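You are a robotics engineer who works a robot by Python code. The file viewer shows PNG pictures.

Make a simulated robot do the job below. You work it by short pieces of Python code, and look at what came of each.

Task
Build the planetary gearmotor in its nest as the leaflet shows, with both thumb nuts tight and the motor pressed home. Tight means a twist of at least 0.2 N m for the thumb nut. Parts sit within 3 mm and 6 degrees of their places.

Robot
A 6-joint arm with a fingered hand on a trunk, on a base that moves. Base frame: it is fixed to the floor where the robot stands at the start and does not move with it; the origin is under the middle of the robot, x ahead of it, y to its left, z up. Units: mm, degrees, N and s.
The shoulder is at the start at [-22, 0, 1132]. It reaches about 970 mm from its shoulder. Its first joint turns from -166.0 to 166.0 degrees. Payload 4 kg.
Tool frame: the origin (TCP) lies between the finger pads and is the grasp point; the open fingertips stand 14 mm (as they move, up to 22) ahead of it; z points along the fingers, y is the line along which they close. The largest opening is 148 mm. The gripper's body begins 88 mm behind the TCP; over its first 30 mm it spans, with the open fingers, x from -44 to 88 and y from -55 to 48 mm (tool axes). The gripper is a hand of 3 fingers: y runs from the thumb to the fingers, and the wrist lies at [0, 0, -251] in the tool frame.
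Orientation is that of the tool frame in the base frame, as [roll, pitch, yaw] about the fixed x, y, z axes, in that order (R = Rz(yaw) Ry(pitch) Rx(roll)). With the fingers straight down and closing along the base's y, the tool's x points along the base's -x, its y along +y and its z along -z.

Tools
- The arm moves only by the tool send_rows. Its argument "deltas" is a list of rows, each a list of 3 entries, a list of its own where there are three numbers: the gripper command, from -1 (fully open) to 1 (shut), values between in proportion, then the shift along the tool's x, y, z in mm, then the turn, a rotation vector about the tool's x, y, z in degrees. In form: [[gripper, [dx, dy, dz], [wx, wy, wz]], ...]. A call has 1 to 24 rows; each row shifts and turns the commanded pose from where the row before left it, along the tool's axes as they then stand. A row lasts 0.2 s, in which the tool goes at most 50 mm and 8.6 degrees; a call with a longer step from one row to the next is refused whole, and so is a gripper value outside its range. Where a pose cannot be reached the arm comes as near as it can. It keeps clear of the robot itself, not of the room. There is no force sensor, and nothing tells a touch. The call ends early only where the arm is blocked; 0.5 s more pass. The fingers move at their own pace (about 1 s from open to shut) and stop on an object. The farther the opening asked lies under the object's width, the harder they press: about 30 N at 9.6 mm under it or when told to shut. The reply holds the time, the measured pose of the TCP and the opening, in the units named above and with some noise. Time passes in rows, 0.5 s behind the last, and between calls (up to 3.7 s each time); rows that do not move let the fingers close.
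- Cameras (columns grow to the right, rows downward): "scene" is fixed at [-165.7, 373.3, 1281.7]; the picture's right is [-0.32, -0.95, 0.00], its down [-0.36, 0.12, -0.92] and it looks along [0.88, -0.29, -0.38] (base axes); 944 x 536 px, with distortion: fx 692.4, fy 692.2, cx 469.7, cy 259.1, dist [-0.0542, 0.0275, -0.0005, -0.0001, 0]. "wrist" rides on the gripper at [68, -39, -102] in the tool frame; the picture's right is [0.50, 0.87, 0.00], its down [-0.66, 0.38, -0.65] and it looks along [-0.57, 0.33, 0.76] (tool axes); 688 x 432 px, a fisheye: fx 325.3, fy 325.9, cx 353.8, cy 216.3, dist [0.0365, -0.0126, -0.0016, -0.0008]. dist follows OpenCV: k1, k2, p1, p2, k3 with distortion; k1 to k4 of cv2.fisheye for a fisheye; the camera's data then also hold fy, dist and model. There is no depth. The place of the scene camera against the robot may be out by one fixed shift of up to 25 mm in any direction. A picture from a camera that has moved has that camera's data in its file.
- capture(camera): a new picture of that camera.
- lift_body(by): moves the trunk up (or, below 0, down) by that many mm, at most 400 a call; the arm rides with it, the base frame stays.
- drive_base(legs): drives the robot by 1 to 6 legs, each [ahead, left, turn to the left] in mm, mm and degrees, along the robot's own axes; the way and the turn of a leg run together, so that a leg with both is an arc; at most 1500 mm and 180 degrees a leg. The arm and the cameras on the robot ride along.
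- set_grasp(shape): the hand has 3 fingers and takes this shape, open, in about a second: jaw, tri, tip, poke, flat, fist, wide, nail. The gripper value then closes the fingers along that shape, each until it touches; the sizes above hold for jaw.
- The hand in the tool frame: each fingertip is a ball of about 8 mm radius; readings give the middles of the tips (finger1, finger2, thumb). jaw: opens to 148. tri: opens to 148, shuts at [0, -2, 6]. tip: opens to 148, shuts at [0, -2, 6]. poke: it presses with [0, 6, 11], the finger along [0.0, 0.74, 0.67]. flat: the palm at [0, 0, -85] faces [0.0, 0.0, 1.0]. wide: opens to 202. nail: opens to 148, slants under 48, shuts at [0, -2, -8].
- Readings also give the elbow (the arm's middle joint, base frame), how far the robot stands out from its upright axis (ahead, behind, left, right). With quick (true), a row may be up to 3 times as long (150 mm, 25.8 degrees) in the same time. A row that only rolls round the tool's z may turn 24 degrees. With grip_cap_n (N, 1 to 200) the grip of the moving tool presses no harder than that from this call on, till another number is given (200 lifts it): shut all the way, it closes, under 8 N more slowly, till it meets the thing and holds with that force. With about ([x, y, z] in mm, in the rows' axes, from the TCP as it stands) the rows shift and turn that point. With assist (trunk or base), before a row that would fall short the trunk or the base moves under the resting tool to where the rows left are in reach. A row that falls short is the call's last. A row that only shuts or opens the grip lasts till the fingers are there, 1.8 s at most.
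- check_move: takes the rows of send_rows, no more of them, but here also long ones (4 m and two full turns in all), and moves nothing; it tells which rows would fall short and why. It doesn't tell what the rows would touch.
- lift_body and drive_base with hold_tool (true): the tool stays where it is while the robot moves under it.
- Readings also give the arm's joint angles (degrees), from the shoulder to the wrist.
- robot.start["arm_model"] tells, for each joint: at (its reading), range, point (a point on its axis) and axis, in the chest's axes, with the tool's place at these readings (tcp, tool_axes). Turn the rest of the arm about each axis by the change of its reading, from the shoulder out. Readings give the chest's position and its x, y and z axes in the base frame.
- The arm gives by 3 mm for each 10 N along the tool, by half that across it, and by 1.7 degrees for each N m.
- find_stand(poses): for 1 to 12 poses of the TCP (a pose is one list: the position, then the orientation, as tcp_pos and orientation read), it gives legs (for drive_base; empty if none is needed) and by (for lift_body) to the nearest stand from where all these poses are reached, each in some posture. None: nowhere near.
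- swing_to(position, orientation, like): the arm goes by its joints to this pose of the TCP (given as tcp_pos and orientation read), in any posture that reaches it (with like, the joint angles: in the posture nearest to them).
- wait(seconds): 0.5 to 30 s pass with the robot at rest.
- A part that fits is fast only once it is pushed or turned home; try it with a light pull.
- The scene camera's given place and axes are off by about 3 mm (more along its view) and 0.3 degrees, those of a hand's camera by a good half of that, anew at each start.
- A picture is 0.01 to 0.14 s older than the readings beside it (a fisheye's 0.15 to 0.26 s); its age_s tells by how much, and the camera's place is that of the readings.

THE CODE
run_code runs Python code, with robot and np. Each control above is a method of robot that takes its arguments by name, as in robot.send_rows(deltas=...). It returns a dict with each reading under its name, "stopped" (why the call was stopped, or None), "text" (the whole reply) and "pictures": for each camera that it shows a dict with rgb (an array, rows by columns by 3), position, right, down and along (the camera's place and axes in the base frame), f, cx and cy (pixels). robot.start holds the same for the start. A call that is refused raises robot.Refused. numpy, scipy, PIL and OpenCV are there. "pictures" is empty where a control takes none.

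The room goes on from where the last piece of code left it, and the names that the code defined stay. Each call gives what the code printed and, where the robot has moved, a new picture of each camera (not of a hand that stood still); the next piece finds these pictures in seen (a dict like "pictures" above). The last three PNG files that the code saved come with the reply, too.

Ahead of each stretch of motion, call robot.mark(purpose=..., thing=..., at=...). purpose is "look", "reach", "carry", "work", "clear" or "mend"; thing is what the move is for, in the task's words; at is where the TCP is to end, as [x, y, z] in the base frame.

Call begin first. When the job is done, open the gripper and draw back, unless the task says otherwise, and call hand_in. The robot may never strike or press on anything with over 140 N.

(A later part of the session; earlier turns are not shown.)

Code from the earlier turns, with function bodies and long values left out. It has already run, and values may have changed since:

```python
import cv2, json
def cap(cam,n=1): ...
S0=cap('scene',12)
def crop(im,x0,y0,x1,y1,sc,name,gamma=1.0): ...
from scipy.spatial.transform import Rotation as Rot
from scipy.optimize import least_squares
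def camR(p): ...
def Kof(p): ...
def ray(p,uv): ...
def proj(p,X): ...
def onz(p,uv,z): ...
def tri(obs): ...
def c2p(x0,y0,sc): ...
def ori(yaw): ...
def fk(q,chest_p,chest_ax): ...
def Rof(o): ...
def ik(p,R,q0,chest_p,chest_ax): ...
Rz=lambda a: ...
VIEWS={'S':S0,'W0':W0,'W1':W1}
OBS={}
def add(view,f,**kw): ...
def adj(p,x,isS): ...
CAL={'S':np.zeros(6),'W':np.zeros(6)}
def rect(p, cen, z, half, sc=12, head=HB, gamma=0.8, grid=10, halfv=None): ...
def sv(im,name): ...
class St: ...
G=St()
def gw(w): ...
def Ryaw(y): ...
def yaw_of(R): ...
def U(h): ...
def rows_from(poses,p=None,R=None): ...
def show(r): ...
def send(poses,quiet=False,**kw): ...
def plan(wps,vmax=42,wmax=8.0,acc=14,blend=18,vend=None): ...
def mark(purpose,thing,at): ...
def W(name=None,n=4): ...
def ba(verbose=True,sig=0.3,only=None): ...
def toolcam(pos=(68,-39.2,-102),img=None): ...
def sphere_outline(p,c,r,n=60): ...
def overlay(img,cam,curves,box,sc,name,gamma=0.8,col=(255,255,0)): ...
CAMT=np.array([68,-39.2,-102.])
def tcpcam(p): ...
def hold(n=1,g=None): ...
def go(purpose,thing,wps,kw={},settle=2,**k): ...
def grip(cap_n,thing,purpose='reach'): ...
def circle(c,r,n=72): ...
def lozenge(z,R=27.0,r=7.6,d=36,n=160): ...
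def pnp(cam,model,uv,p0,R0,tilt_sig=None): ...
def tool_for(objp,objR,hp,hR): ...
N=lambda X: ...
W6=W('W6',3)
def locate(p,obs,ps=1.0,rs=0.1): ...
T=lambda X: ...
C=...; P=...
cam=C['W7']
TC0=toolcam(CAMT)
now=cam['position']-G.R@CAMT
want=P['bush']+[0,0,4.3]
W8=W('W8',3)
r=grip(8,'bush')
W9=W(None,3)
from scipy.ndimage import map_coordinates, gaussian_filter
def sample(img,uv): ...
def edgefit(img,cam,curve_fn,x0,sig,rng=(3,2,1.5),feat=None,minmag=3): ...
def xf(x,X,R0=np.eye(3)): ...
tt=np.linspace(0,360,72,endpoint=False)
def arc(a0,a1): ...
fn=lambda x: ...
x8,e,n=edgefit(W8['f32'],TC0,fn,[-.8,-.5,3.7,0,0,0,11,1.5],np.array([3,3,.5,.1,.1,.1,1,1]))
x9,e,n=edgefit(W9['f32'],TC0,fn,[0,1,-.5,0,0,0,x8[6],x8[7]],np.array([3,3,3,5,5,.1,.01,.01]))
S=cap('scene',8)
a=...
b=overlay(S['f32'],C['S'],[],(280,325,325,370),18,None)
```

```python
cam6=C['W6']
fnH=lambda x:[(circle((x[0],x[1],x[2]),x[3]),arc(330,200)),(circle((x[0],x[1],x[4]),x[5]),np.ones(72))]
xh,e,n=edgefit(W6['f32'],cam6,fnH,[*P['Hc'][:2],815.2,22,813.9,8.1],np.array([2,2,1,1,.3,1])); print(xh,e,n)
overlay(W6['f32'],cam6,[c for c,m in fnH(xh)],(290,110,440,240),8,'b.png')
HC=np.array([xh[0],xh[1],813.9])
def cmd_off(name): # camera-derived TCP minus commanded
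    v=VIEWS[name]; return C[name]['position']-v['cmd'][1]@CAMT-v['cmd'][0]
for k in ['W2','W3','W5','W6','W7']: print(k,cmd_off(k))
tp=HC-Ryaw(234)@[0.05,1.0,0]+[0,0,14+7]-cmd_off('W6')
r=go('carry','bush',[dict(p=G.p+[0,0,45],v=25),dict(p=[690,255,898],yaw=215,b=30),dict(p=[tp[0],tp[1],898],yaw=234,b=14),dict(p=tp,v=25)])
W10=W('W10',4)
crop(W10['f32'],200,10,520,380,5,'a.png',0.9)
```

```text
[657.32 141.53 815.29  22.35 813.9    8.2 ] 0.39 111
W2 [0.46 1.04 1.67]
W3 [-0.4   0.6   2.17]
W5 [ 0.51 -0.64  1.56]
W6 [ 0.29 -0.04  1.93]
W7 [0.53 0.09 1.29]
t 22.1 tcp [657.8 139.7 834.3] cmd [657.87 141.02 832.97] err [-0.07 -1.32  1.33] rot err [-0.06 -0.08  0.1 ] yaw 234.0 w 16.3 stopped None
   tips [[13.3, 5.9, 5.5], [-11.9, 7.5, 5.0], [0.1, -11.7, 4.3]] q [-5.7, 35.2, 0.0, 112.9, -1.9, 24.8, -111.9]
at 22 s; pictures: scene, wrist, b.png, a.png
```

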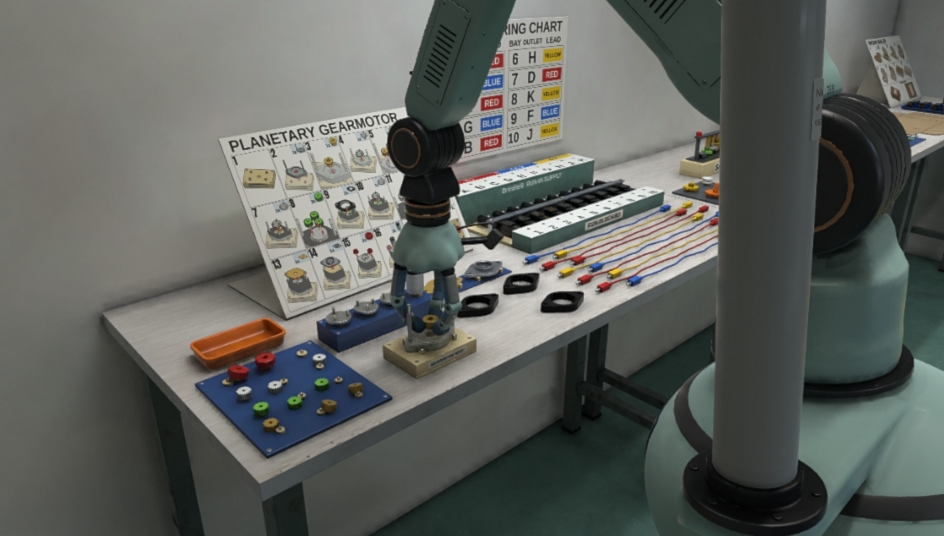

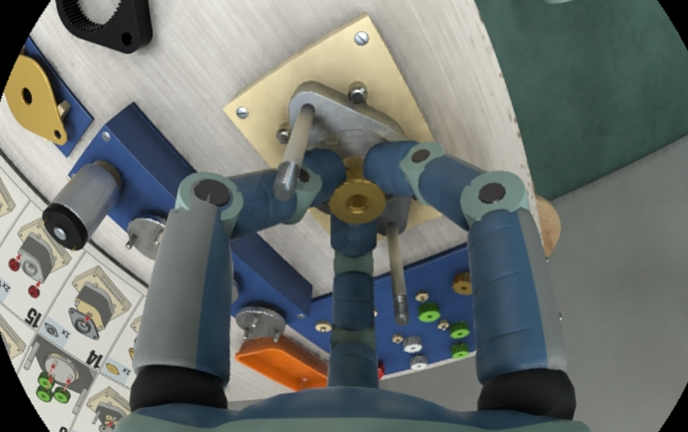

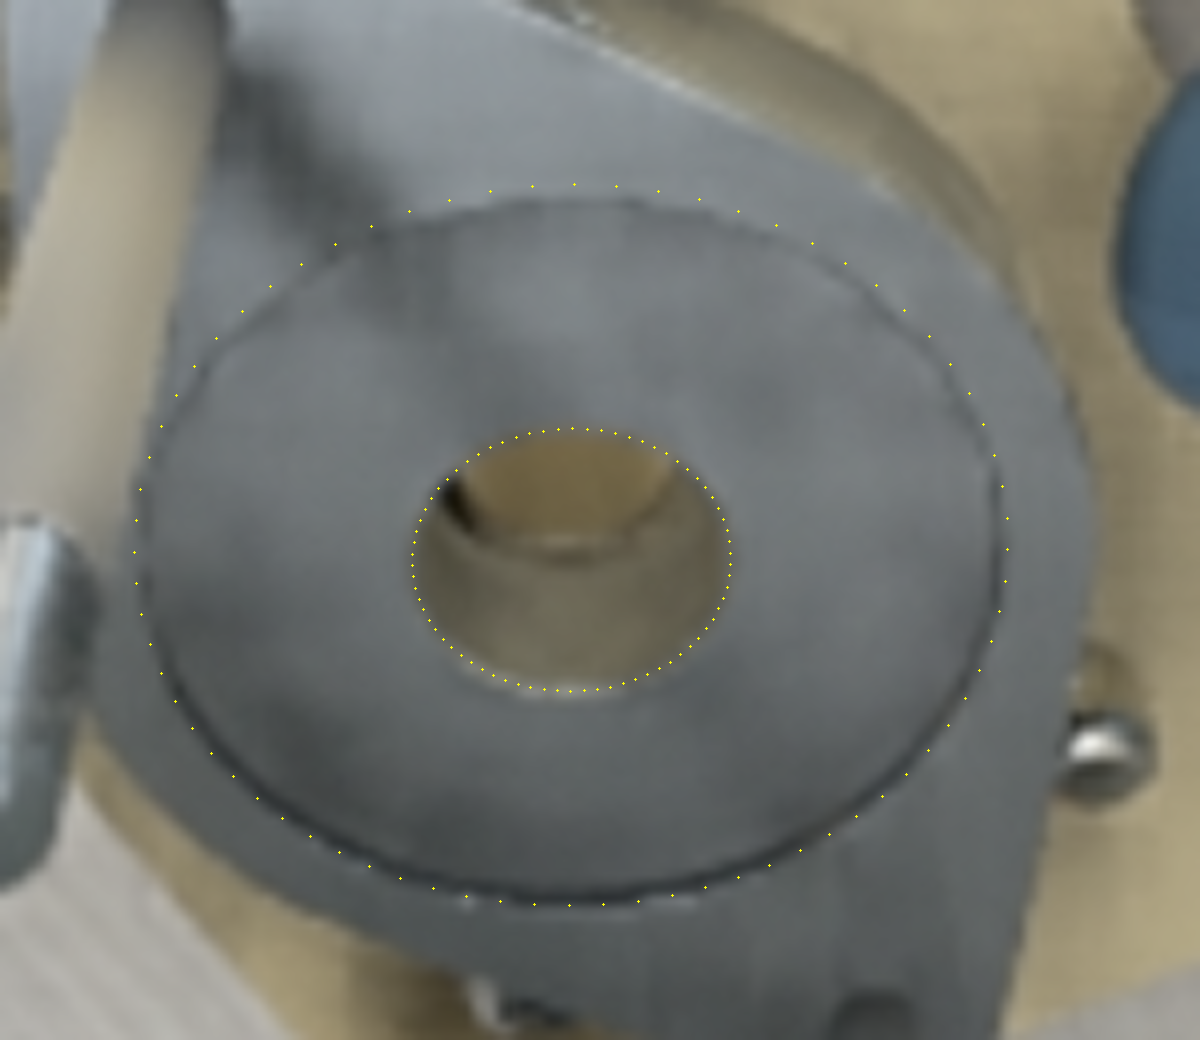

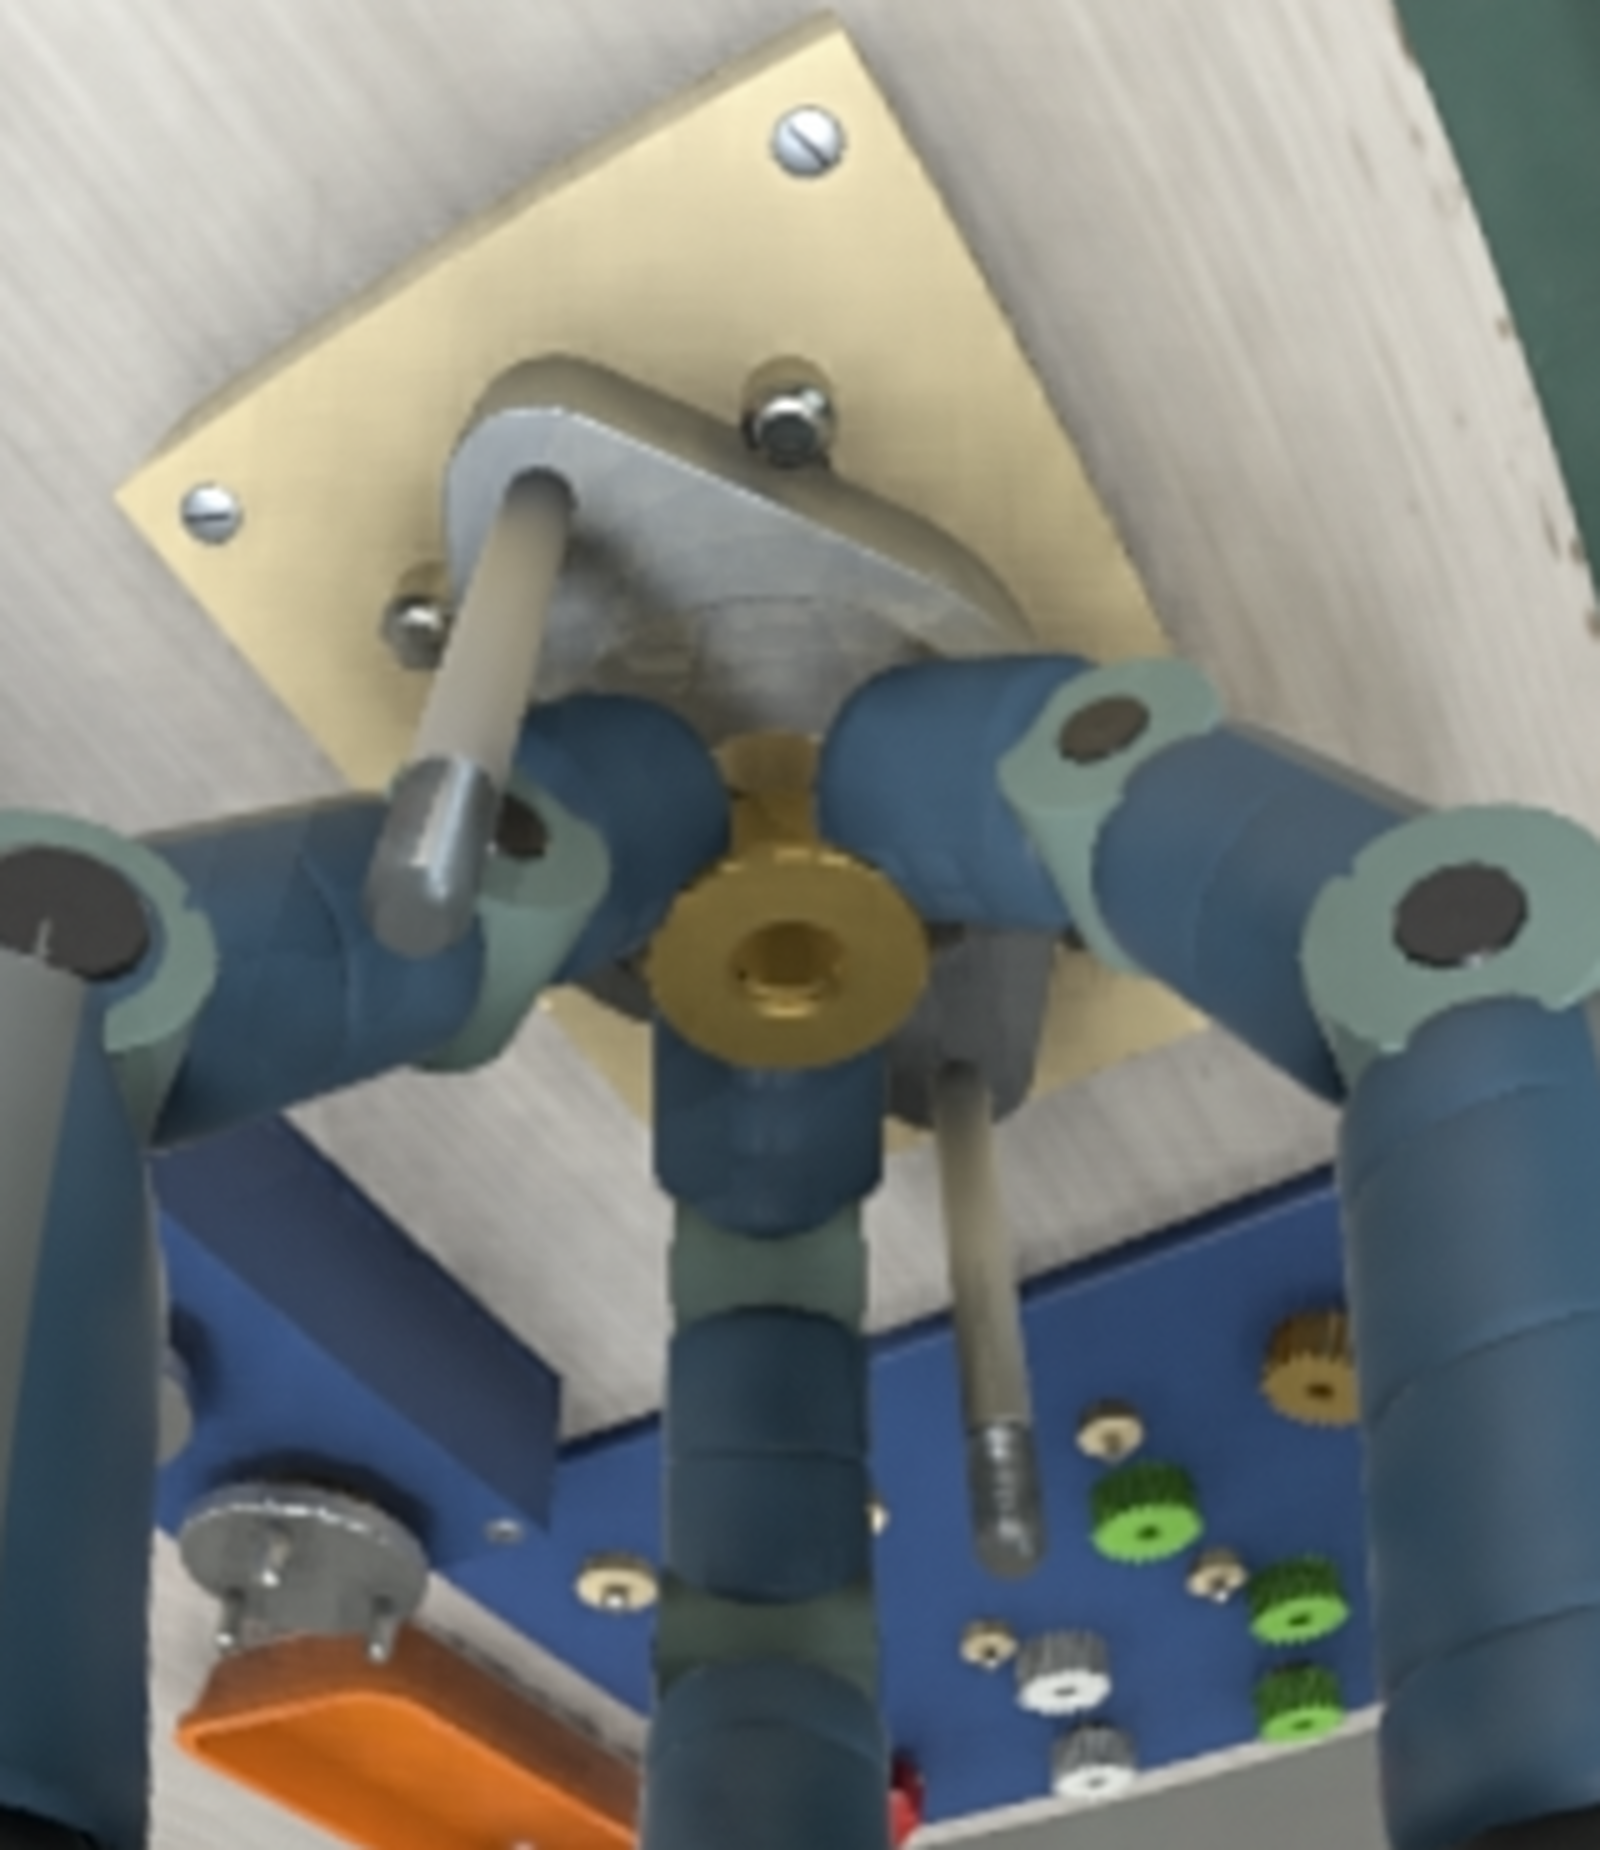

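```python
f10=c2p(200,10,5)
add('W10',f10,nsFR=(808,142),nsBR=(211,513),HsR=(539,495),HsL=(954,1078),HtR=(416,921),bsFL=(504,1529),b3=(1318,1390),g3=(1147,1532),g2=(1298,1619),w2=(1064,1691),w1=(1094,1783),g1=(1302,1724))
def patch(cam,X,half,sc=6):
    n=int(2*half*sc)+1; g=(np.arange(n)-(n-1)/2)/sc
    Q=np.array(X)+np.stack([np.tile(g,(n,1)),np.tile(g[:,None],(1,n)),np.zeros((n,n))],-1)
    uv=proj(cam,Q.reshape(-1,3)).reshape(n,n,2).astype(np.float32)
    return cv2.remap(cam['f32'],uv[...,0],uv[...,1],cv2.INTER_CUBIC)
def track(cam,k,half=4.5,search=3,sc=6,refs=None):
    X=P[k]; uv=proj(cam,X)[0]
    if not(8<uv[0]<680 and 8<uv[1]<424): return None
    d=X-cam['position']; best=None
    for v in OBS[k]:
        if v[0]=='S' or v not in C or VIEWS[v] is cam or np.allclose(C[v]['position'],cam['position'],atol=1e-6): continue
        if refs and v not in refs: continue
        e=X-C[v]['position']; s=np.degrees(np.arccos(np.clip(d@e/np.linalg.norm(d)/np.linalg.norm(e),-1,1)))+20*abs(np.log(np.linalg.norm(d)/np.linalg.norm(e)))
        if best is None or s<best[0]: best=(s,v)
    if best is None: return None
    v=best[1]; T=patch(C[v],onz(C[v],OBS[k][v],X[2]),half,sc); I=patch(cam,X,half+search,sc)
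    m=cv2.matchTemplate(I,T,cv2.TM_CCOEFF_NORMED); i,j=np.unravel_index(m.argmax(),m.shape)
    if not(0<i<m.shape[0]-1 and 0<j<m.shape[1]-1): return None
    sub=lambda a,b,c:(a-c)/(2*(a-2*b+c))
    off=np.array([j+sub(*m[i,j-1:j+2])-(m.shape[1]-1)/2,i+sub(*m[i-1:i+2,j])-(m.shape[0]-1)/2,0])/sc
    return proj(cam,X+off)[0],float(m.max()),v,off[:2]
q0=adj(W10,CAL['W'],0)
for k in ['nsFR','nsBR','nsFL','bsFL','bsFR','gc','gL','rAL','mtop','g3','g2','w2','b3']:
    t=track(q0,k); print(k,t,OBS[k].get('W10'))
    if t and t[1]>.85 and k in('bsFR','gc','gL','rAL'): OBS[k]['W10']=tuple(t[0])
C,P=ba(only=['Hc','HsL','HsR','HtR','nsFR','nsBR'])
cam=C['W10']
xh,e,n=edgefit(W6['f32'],C['W6'],fnH,[*P['Hc'][:2],P['Hc'][2]+1.4,22,P['Hc'][2],8.1],np.array([2,2,1,1,.1,1])); print('bore',xh,e,n)
fn=lambda x:[(xf(x,circle((0,0,0),x[6])),arc(50,250)),(xf(x,circle((0,0,x[7]),x[6])),arc(285,15))]
xb,e,n=edgefit(W10['f32'],TC0,fn,x9,np.array([1,1,1,5,5,.1,.01,.01])); print('held',xb,e,n)
def t2w(cam,X): return cam['position']+((np.array(X,float)-TC0['position'])@camR(TC0))@camR(cam).T
print('bush top',t2w(cam,xb[:3]),'bottom',t2w(cam,xf(xb,[0,0,13])))
Sx=cap('scene',6);Sc=dict(C['S']);
overlay(Sx['f32'],C['S'],[t2w(cam,xf(xb,circle((0,0,0),11))),t2w(cam,xf(xb,circle((0,0,13),7.7))),circle([xh[0],xh[1],xh[4]],8.2)],(400,295,465,355),18,'b.png')
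```

```text
nsFR (array([361.1 ,  37.78]), 0.9704239964485168, 'W5', array([-0.06,  0.15])) (361.2, 38.0)
nsBR (array([241.83, 112.08]), 0.9736587405204773, 'W5', array([-0.56, -0.19])) (241.8, 112.2)
nsFL None None
bsFL (array([300.51, 315.75]), 0.9673854112625122, 'W5', array([-0.56, -1.2 ])) (300.4, 315.4)
bsFR (array([105.62, 135.73]), 0.9885879755020142, 'W5', array([-1.35, -0.1 ])) None
gc (array([26.64, 95.44]), 0.9798529148101807, 'W5', array([-2.12,  0.05])) None
gL (array([ 57.1 , 133.96]), 0.9913409948348999, 'W5', array([-1.97, -0.12])) None
rAL (array([126.11,  38.71]), 0.9185347557067871, 'W2', array([-1.09,  0.27])) None
mtop (array([ 59.34, 233.23]), 0.9934911727905273, 'W5', array([-1.66, -0.51])) None
g3 (array([429.24, 316.03]), 0.9872749447822571, 'W5', array([ 0.34, -1.63])) (429.0, 316.0)
g2 (array([459.66, 333.46]), 0.9742704033851624, 'W5', array([ 0.53, -1.76])) (459.2, 333.4)
w2 (array([413.1 , 347.68]), 0.9500285983085632, 'W6', array([-0.05, -2.33])) (412.4, 347.8)
b3 (array([463.7 , 287.82]), 0.9787033200263977, 'W5', array([ 0.76, -1.08])) (463.2, 287.6)
S [15.48 -1.83 -4.27 -0.23  0.   -0.09] W [ 1.26  0.88  0.73 -0.09  0.03 -0.03] cost 96.56751103745748
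W0 [-0.    0.35 -0.48] [ 0.    0.04 -0.06]
W1 [-4.63  0.7   1.31] [-0.09 -0.37 -0.02]
W2 [ 0.22 -0.28  0.22] [ 0.03 -0.09  0.03]
W3 [ 0.38  0.22 -0.5 ] [ 0.02 -0.01 -0.  ]
W5 [-1.1  -0.53  0.4 ] [-0.01  0.03  0.05]
W6 [-0.22  0.88 -0.63] [-0.1  -0.01 -0.01]
W7 [ 0.3  -0.06 -0.42] [ 0.    0.01 -0.02]
W10 [ 0.11 -0.27  1.16] [ 0.02  0.05 -0.04]
nsFR [648.71  85.85 802.  ] {'S': 0.1, 'W0': 0.3, 'W1': 0.2, 'W2': 0.1, 'W3': 0.2, 'W5': 0.1, 'W6': 0.1, 'W10': 0.0}
nsBR [705.01 111.17 802.  ] {'S': 0.2, 'W0': 0.2, 'W1': 0.2, 'W5': 0.2, 'W10': 0.1}
Hc [657.05 141.39 813.72] {'W6': 0.0, 'S': 0.0}
HsR [670.39 104.82 826.05] {'W6': 0.0, 'W10': 0.0}
HsL [642.09 173.86 816.35] {'W6': 0.4, 'S': 0.3, 'W10': 0.6}
HtR [672.4  109.3  871.04] {'W6': 0.3, 'W10': 0.3}
bore [657.12 141.48 815.13  22.28 813.72   8.18] 0.39 111
held [ 0.2   1.53 -2.29  2.45 -0.47  0.   11.05  0.17] 0.41 59
bush top [656.04 141.38 836.73] bottom [656.53 141.16 823.74]
at 22 s; pictures: b.png
```

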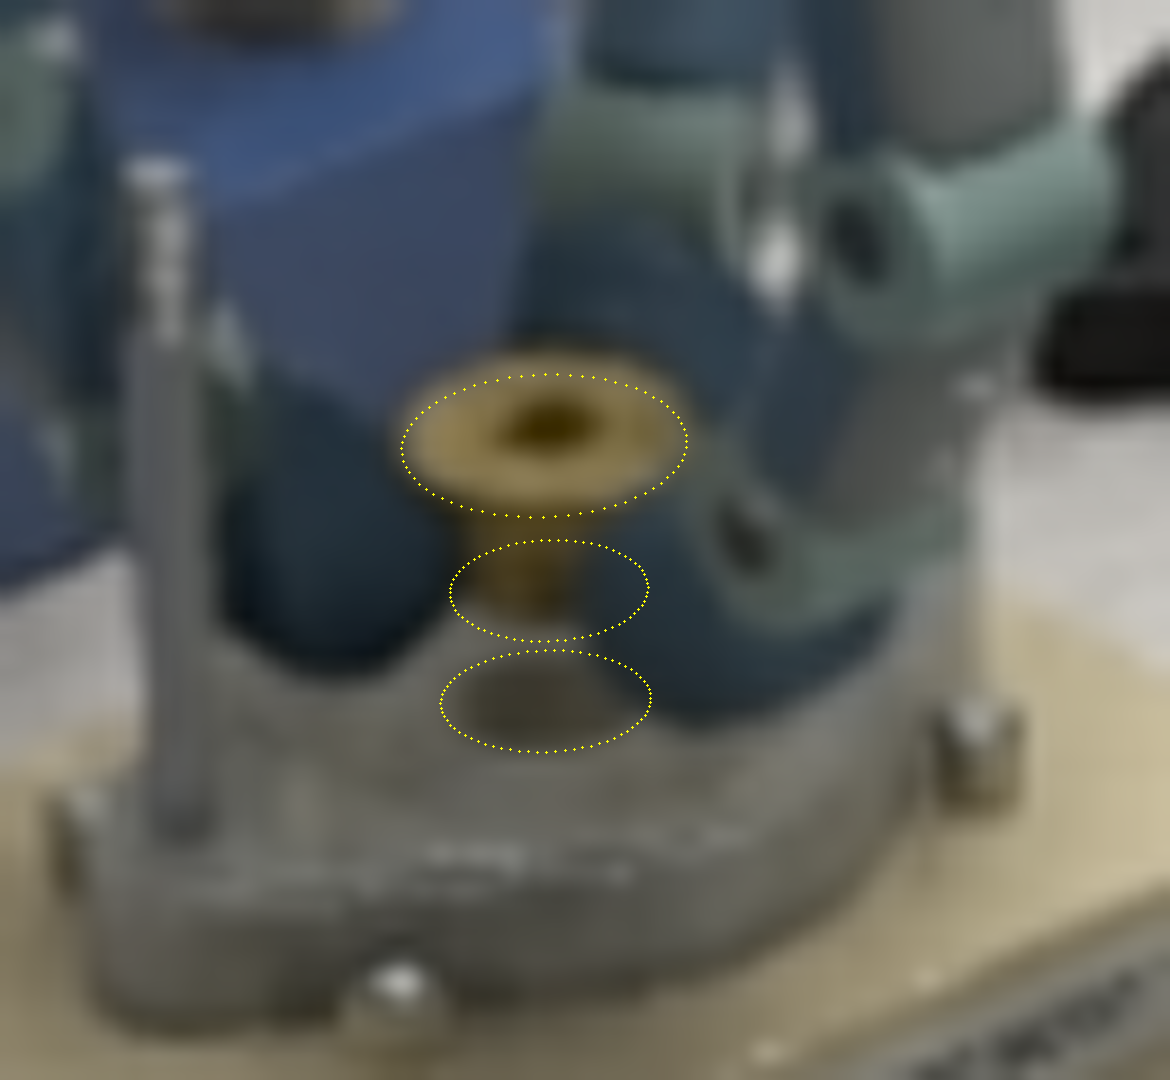

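```python
fs=c2p(400,295,18)
uvw=proj(TC0,xb[:3])[0]
X,e=tri([(cam,uvw),(C['S'],fs(547,430))]); print(X,e)
d=np.array([xh[0],xh[1],0])-[X[0]+.2,X[1]-.1,0]; print(d)
r=go('carry','bush',[dict(p=G.p+d+[0,0,-3],v=3),dict(p=G.p+d+[0,0,-6.4],v=3)],settle=2)
Wt=W(None,2)
q0=adj(Wt,CAL['W'],0)
def autoloc(p,names,prior=None,minc=.88,**k):
    q=prior or adj(p,CAL['W'],0)
    for it in range(2):
        obs=[];used=[]
        for n in names:
            t=track(q,n,**k)
            if t and t[1]>minc: obs.append((P[n],t[0]));used.append(n)
        if not obs: print('no landmarks'); return q
        q0=adj(p,CAL['W'],0); X=np.array([o[0] for o in obs]);uv=np.array([o[1] for o in obs])
        s=least_squares(lambda x:np.r_[((proj(adj(q0,x,0),X)-uv)/.2).ravel(),x[:3]/.8,x[3:]/.08],np.zeros(6),loss='soft_l1',f_scale=2)
        q=adj(q0,s.x,0)
    print('  loc shift',q['position']-q0['position'],s.x[3:],dict(zip(used,np.linalg.norm(proj(q,X)-uv,axis=1).round(2).tolist()))); return q
LM=['nsFR','nsBR','nsFL','nsBL','bsFL','bsFR','gc','gL','mtop','matFR','matFL','g3','g2','w2','w3','g1','w1','b1','b2','b3']
ct=autoloc(Wt,LM)
print('moved',ct['position']-cam['position'])
crop(Wt['f32'],270,110,440,280,6,'a.png',.9)
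```

```text
[656.11 140.89 837.72] [0.26, 0.26]
[0.81 0.69 0.  ]
t 23.3 tcp [657.5 139.4 828.3] cmd [658.68 141.71 826.57] err [-1.18 -2.31  1.73] rot err [-0.06 -0.08  0.1 ] yaw 234.0 w 16.3 stopped None
   tips [[13.3, 5.9, 5.5], [-11.9, 7.5, 5.0], [0.1, -11.7, 4.3]] q [-5.7, 36.1, 0.0, 112.5, -2.0, 24.3, -111.8]
  loc shift [ 0.56  0.36 -0.3 ] [-0.04 -0.08  0.02] {'nsFR': 0.04, 'nsBR': 0.16, 'bsFL': 0.39, 'bsFR': 0.17, 'gc': 0.23, 'gL': 0.15, 'mtop': 0.59, 'g3': 0.09, 'g2': 0.23, 'w2': 0.21, 'g1': 0.08, 'w1': 0.2}
moved [ 1.05  1.04 -6.05]
at 23 s; pictures: scene, wrist, a.png
```

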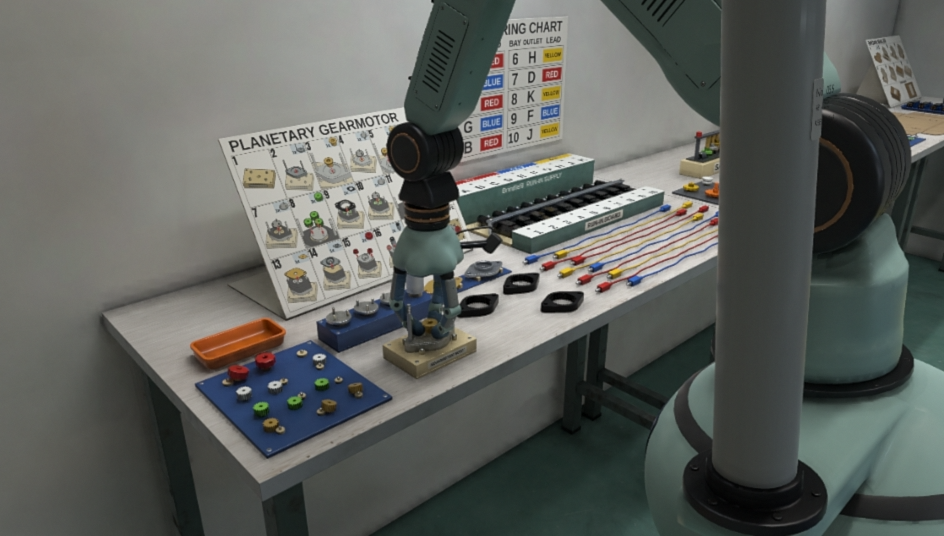

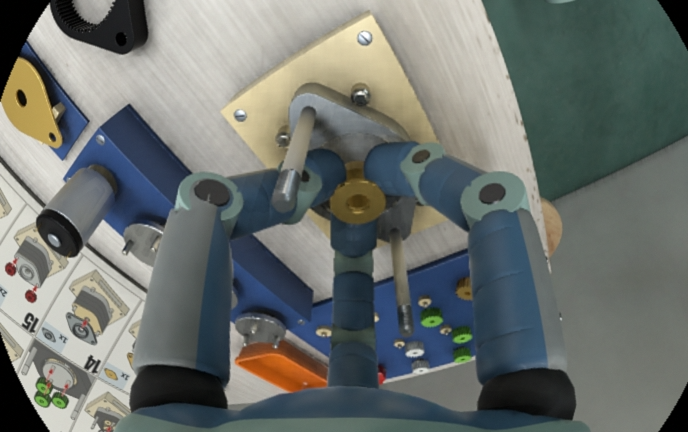

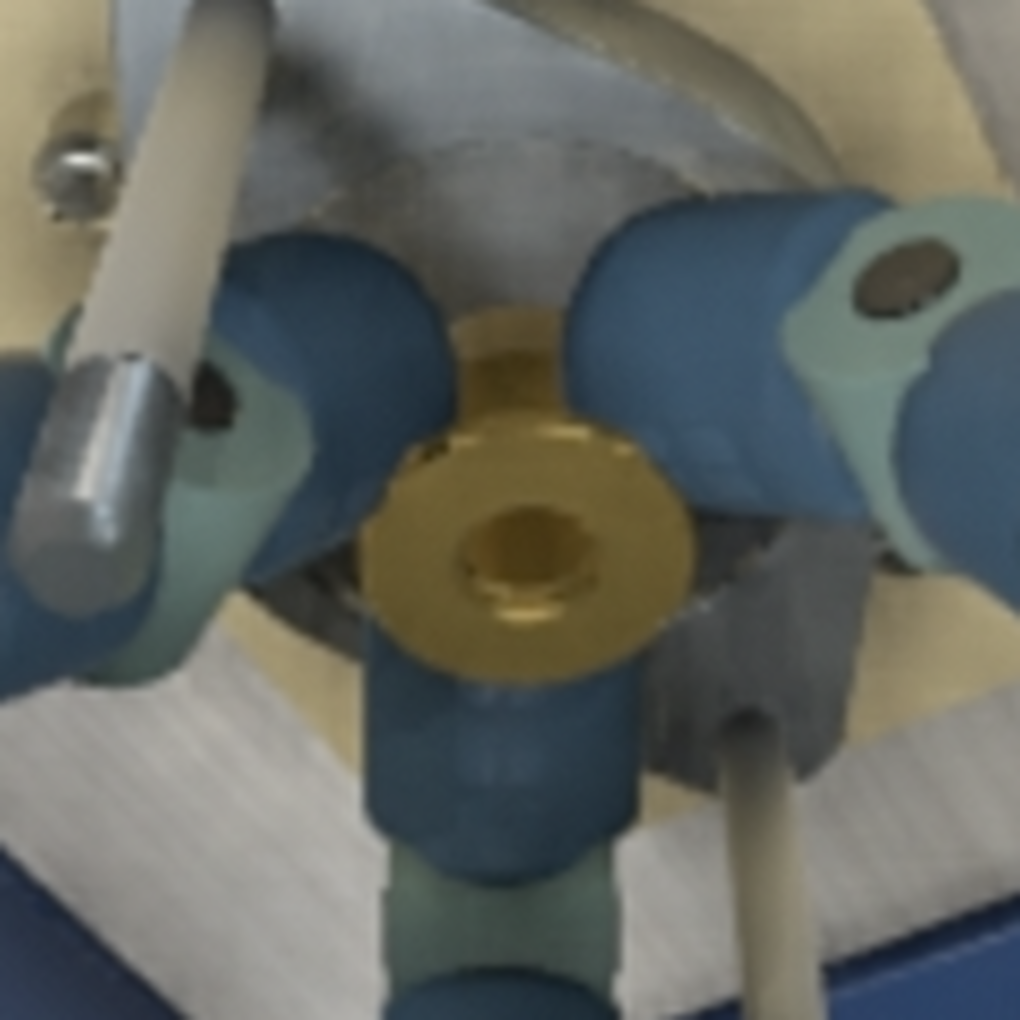

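```python
mark('carry','bush',G.p-[0,0,1.2])
p1=G.p-[0,0,1.2]
r=send([(p1,G.R,G.g),(p1,G.R,gw(20)),(p1,G.R,gw(24)),(p1,G.R,gw(30)),(p1,G.R,gw(30))])
Wt=W(None,3);crop(Wt['f32'],270,110,440,280,6,'a.png',.9)
Sx=cap('scene',6);crop(Sx['f32'],400,295,465,355,15,'b.png',.9)
```

```text
t 25.2 tcp [657.6 139.8 826.6] cmd [658.68 141.71 825.37] err [-1.08 -1.91  1.23] rot err [ 0.  -0.   0.1] yaw 234.0 w 30.0 stopped None
   tips [[14.9, 9.6, 3.1], [-14.9, 7.3, 3.6], [0.1, -18.0, 3.1]] q [-5.7, 36.3, 0.0, 112.5, -2.0, 24.2, -111.9]
at 25 s; pictures: scene, wrist, a.png, b.png
```

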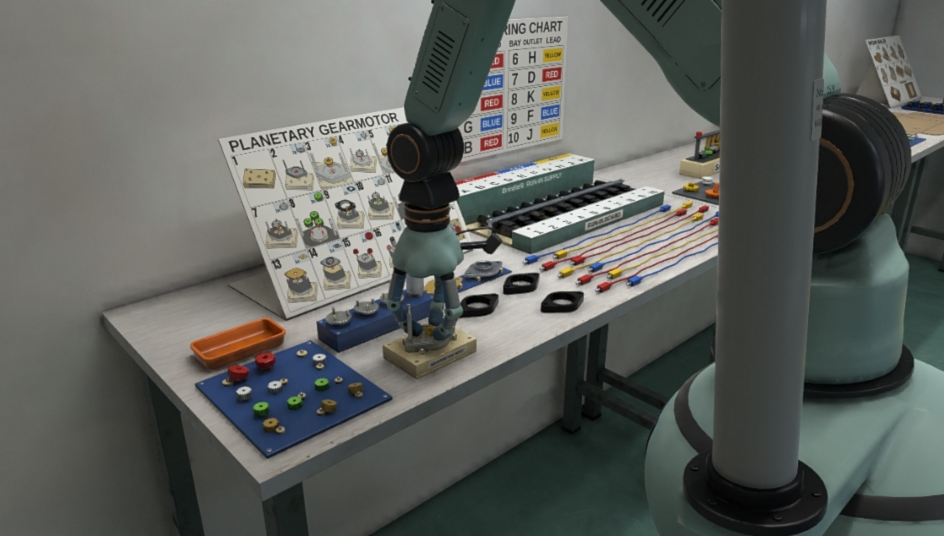

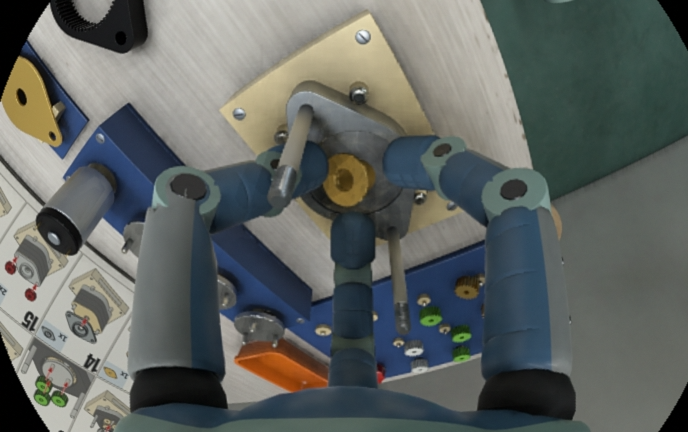

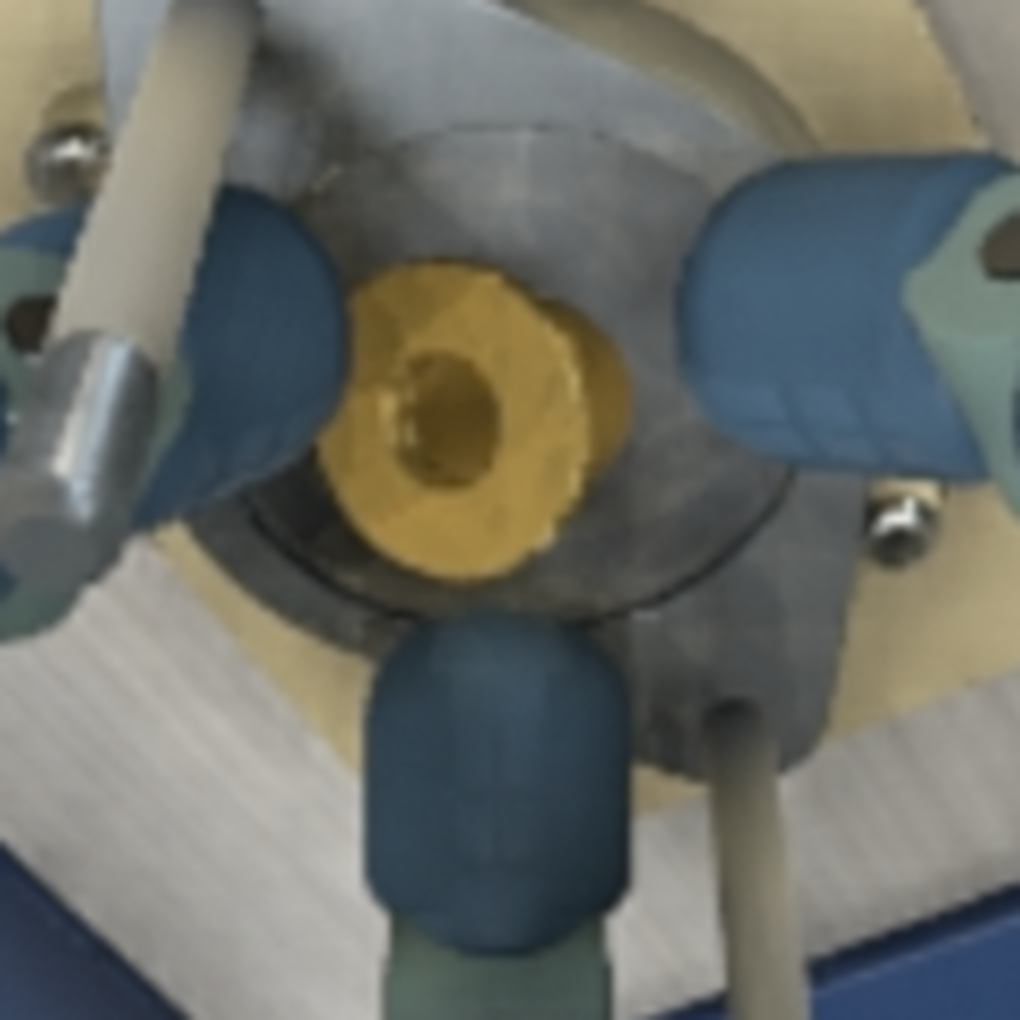

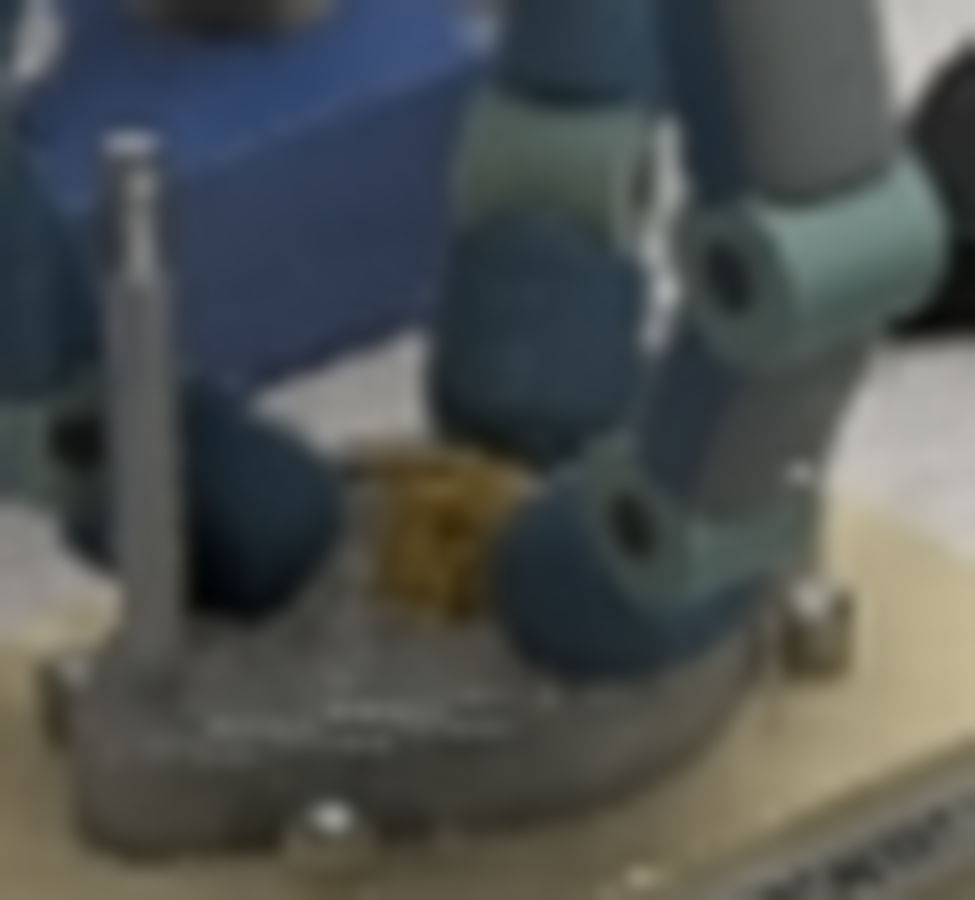

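```python
r=robot.wait(seconds=0.5);G.last=r;show(r)
Wt=W(None,4);ct=autoloc(Wt,LM)
print('tcp',t2w(ct,[0,0,0]))
overlay(Wt['f32'],TC0,[sphere_outline(TC0,np.array(t),8) for t in r['fingertips']],(270,110,440,280),7,'a.png')
Sx=cap('scene',8);overlay(Sx['f32'],C['S'],[sphere_outline(C['S'],t2w(ct,t),8) for t in r['fingertips']]+[circle([xh[0],xh[1],xh[4]],8.2)],(400,295,465,355),18,'b.png')
```

```text
t 25.7 tcp [658.2 140.6 828. ] cmd [658.68 141.71 825.37] err [-0.48 -1.11  2.63] rot err [-0.06 -0.08  0.1 ] yaw 234.0 w 28.4 stopped None
   tips [[17.0, 10.0, 5.4], [-17.3, 9.9, 4.8], [0.7, -17.9, 5.3]] q [-5.7, 36.2, 0.0, 112.5, -2.0, 24.2, -111.8]
  loc shift [ 0.93 -1.63 -1.88] [-0.09  0.02  0.04] {'nsFR': 0.08, 'nsBR': 0.2, 'bsFL': 0.09, 'bsFR': 0.18, 'gc': 0.08, 'gL': 0.14, 'mtop': 0.63, 'g3': 0.08, 'g2': 0.16, 'w2': 0.22, 'g1': 0.02, 'w1': 0.2, 'b3': 0.21}
tcp [658.53 141.73 827.54]
at 26 s; pictures: scene, wrist, a.png, b.png
```

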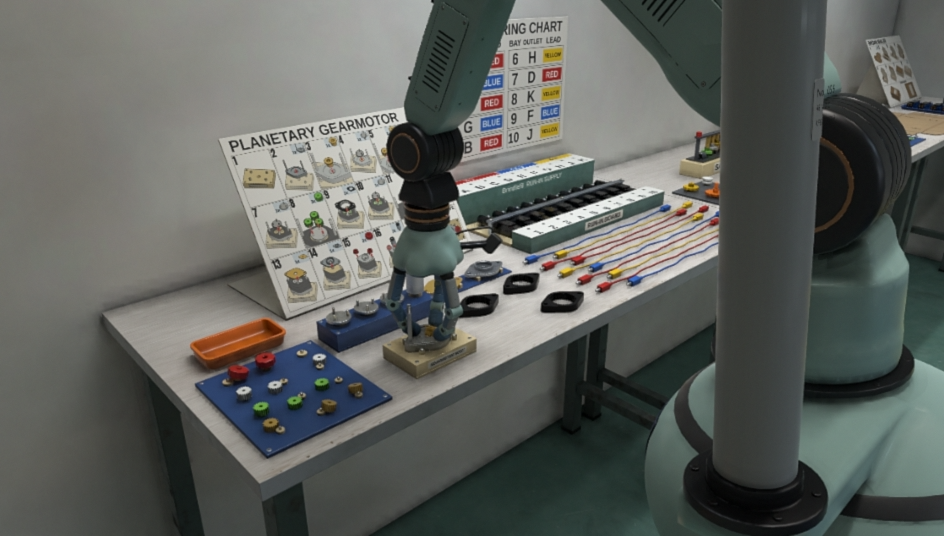

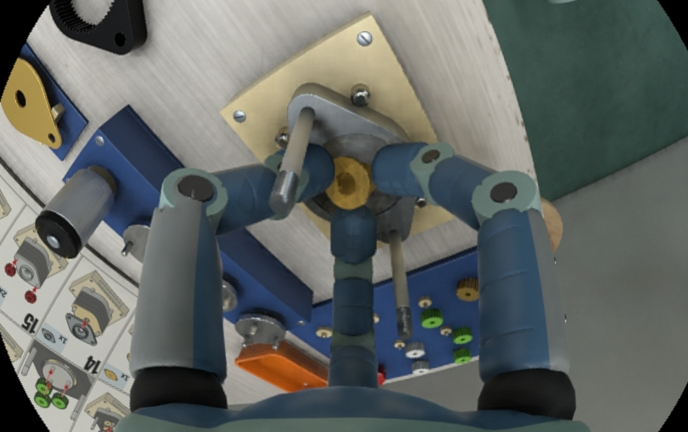

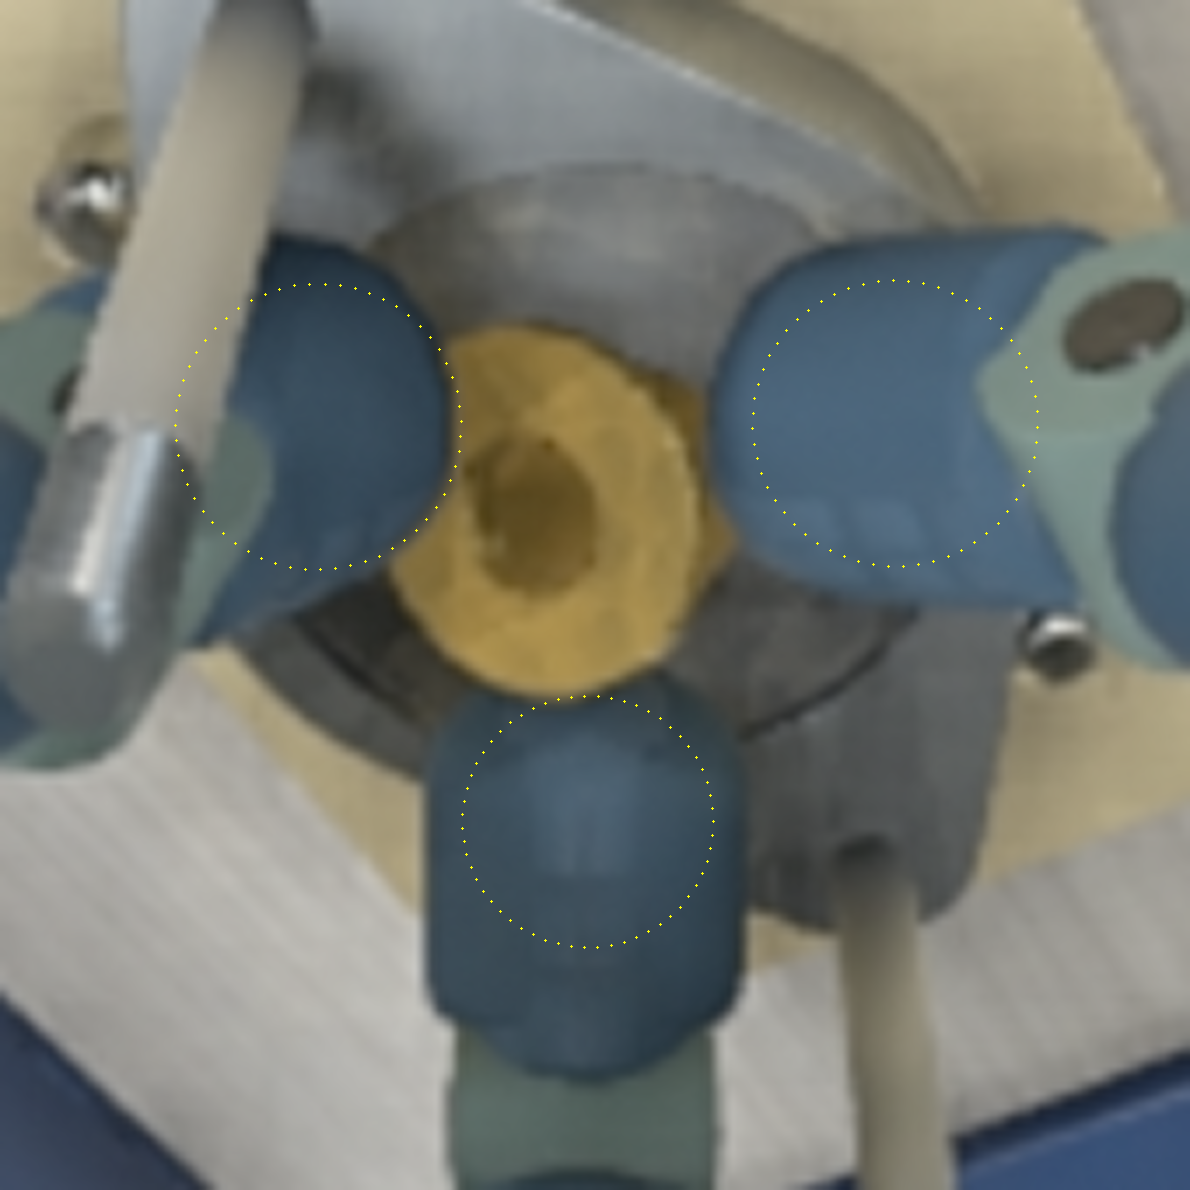

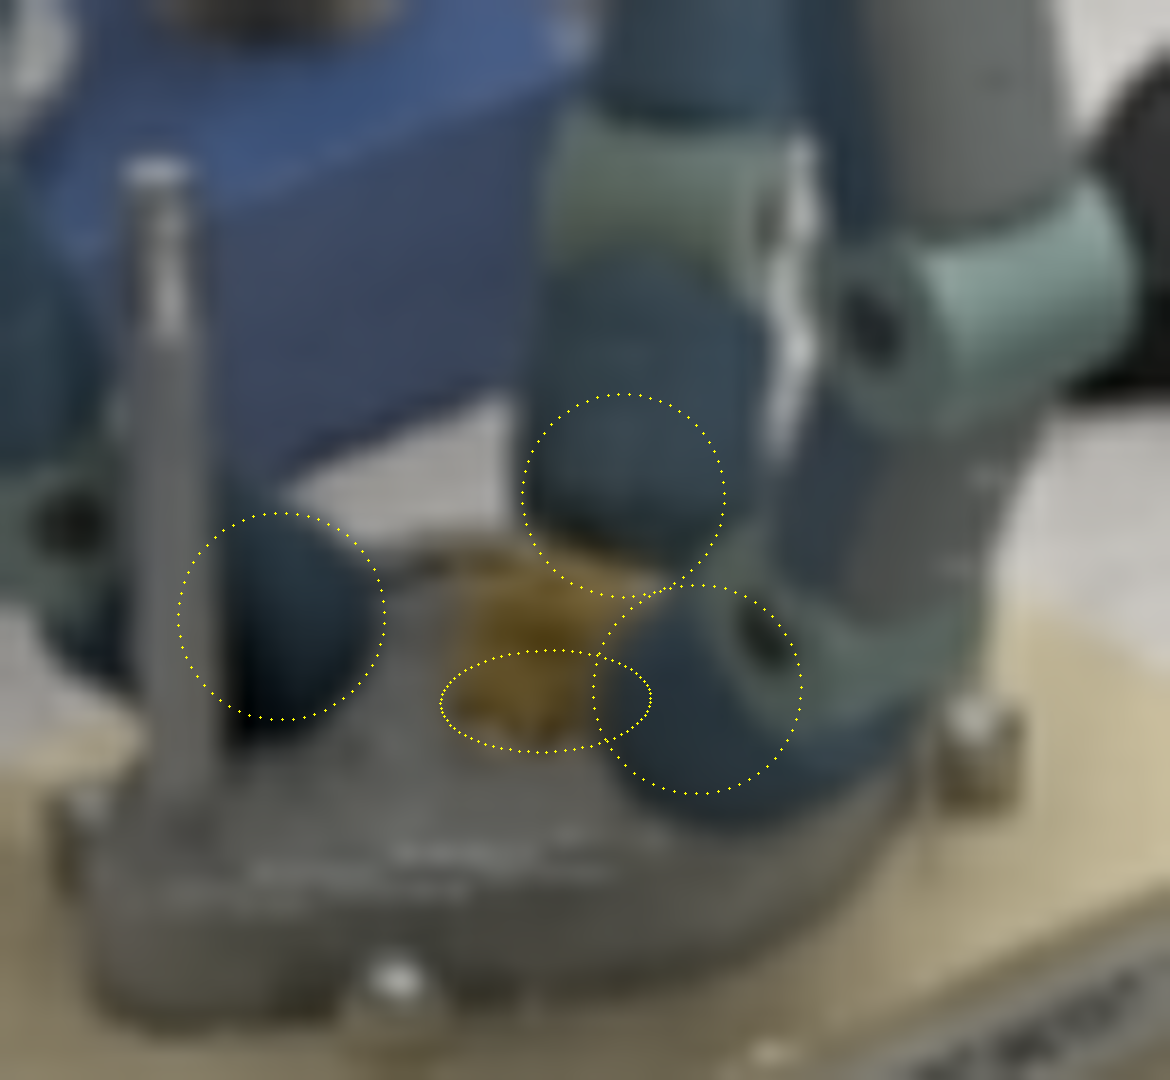

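```python
r=go('mend','bush',[dict(p=G.p+[0,0,32],v=15)],settle=0)
r=robot.set_grasp(shape='nail'); G.g=-1.0; print(r['text'])
r=send(hold(1,gw(38)))
for i in range(2):
    r=robot.wait(seconds=0.5);G.last=r;show(r)
Wt=W(None,4);ct=autoloc(Wt,LM)
print('tcp',t2w(ct,[0,0,0]))
overlay(Wt['f32'],TC0,[sphere_outline(TC0,np.array(t),8) for t in r['fingertips']],(230,90,480,300),6,'a.png')
Sx=cap('scene',8);overlay(Sx['f32'],C['S'],[sphere_outline(C['S'],t2w(ct,t),8) for t in r['fingertips']]+[circle([xh[0],xh[1],xh[4]],8.2)],(385,260,475,355),13,'b.png',gamma=.6)
```

```text
t 26.8 tcp [658.4 141.  857.6] cmd [658.68 141.71 857.37] err [-0.28 -0.71  0.23] rot err [-0.06 -0.08  0.1 ] yaw 234.0 w 30.8 stopped None
   tips [[19.5, 11.4, 5.8], [-19.3, 12.1, 6.5], [0.1, -22.8, 6.5]] q [-5.8, 32.2, 0.0, 113.0, -1.8, 27.7, -112.0]
time: 27.7
tcp_pos: [658.3, 140.8, 857.7]
orientation: [-179.9, 0.0, -125.9]
width: 140.9
shape: nail
fingertips: [[69.2, 39.5, 6.8], [-68.8, 40.1, 7.3], [-0.5, -80.1, 7.2]]
joint angles: [-5.8, 32.2, 0.0, 113.0, -1.8, 27.7, -112.0]
elbow: [493.6, 40.3, 1397.1]
trunk travel left (down, up): [-281.0, 36.0]
robot x, y, heading: [280.0, -85.6, 24.7]
stands out: [489.0, 273.0, 348.0, 260.0]
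chest position: [234.6, -106.0, 1135.5]
chest axes: [[0.9009, 0.4155, -0.1256], [-0.4188, 0.9081, 0.0], [0.1141, 0.0526, 0.9921]]
t 30.3 tcp [658.3 140.8 857.6] cmd [658.68 141.71 857.37] err [-0.38 -0.91  0.23] rot err [-0.06 -0.08  0.1 ] yaw 234.0 w 38.6 stopped None
   tips [[23.3, 13.2, -8.5], [-23.3, 13.7, -7.9], [-0.7, -27.5, -8.6]] q [-5.8, 32.2, 0.0, 113.0, -1.8, 27.7, -112.0]
t 30.8 tcp [658.3 140.8 857.6] cmd [658.68 141.71 857.37] err [-0.38 -0.91  0.23] rot err [-0.06 -0.08  0.1 ] yaw 234.0 w 38.6 stopped None
   tips [[23.3, 13.2, -8.5], [-23.3, 13.7, -7.9], [0.2, -27.2, -7.6]] q [-5.8, 32.2, 0.0, 113.0, -1.8, 27.7, -112.0]
t 31.4 tcp [658.3 140.9 857.6] cmd [658.68 141.71 857.37] err [-0.38 -0.81  0.23] rot err [-0.06 -0.08  0.1 ] yaw 234.0 w 38.6 stopped None
   tips [[23.3, 13.2, -8.5], [-23.3, 13.7, -7.9], [0.2, -27.2, -7.6]] q [-5.8, 32.2, 0.0, 113.0, -1.8, 27.7, -112.0]
  loc shift [ 0.38 -0.85 -0.05] [-0.08  0.15 -0.04] {'nsFR': 0.26, 'nsBR': 0.09, 'bsFL': 0.53, 'bsFR': 0.13, 'gc': 0.12, 'gL': 0.18, 'mtop': 0.6, 'matFR': 0.14, 'g3': 0.11, 'g2': 0.13, 'w2': 0.06, 'g1': 0.25, 'w1': 0.39, 'b2': 0.2, 'b3': 0.29}
tcp [658.34 141.94 858.69]
at 31 s; pictures: scene, wrist, a.png, b.png
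```

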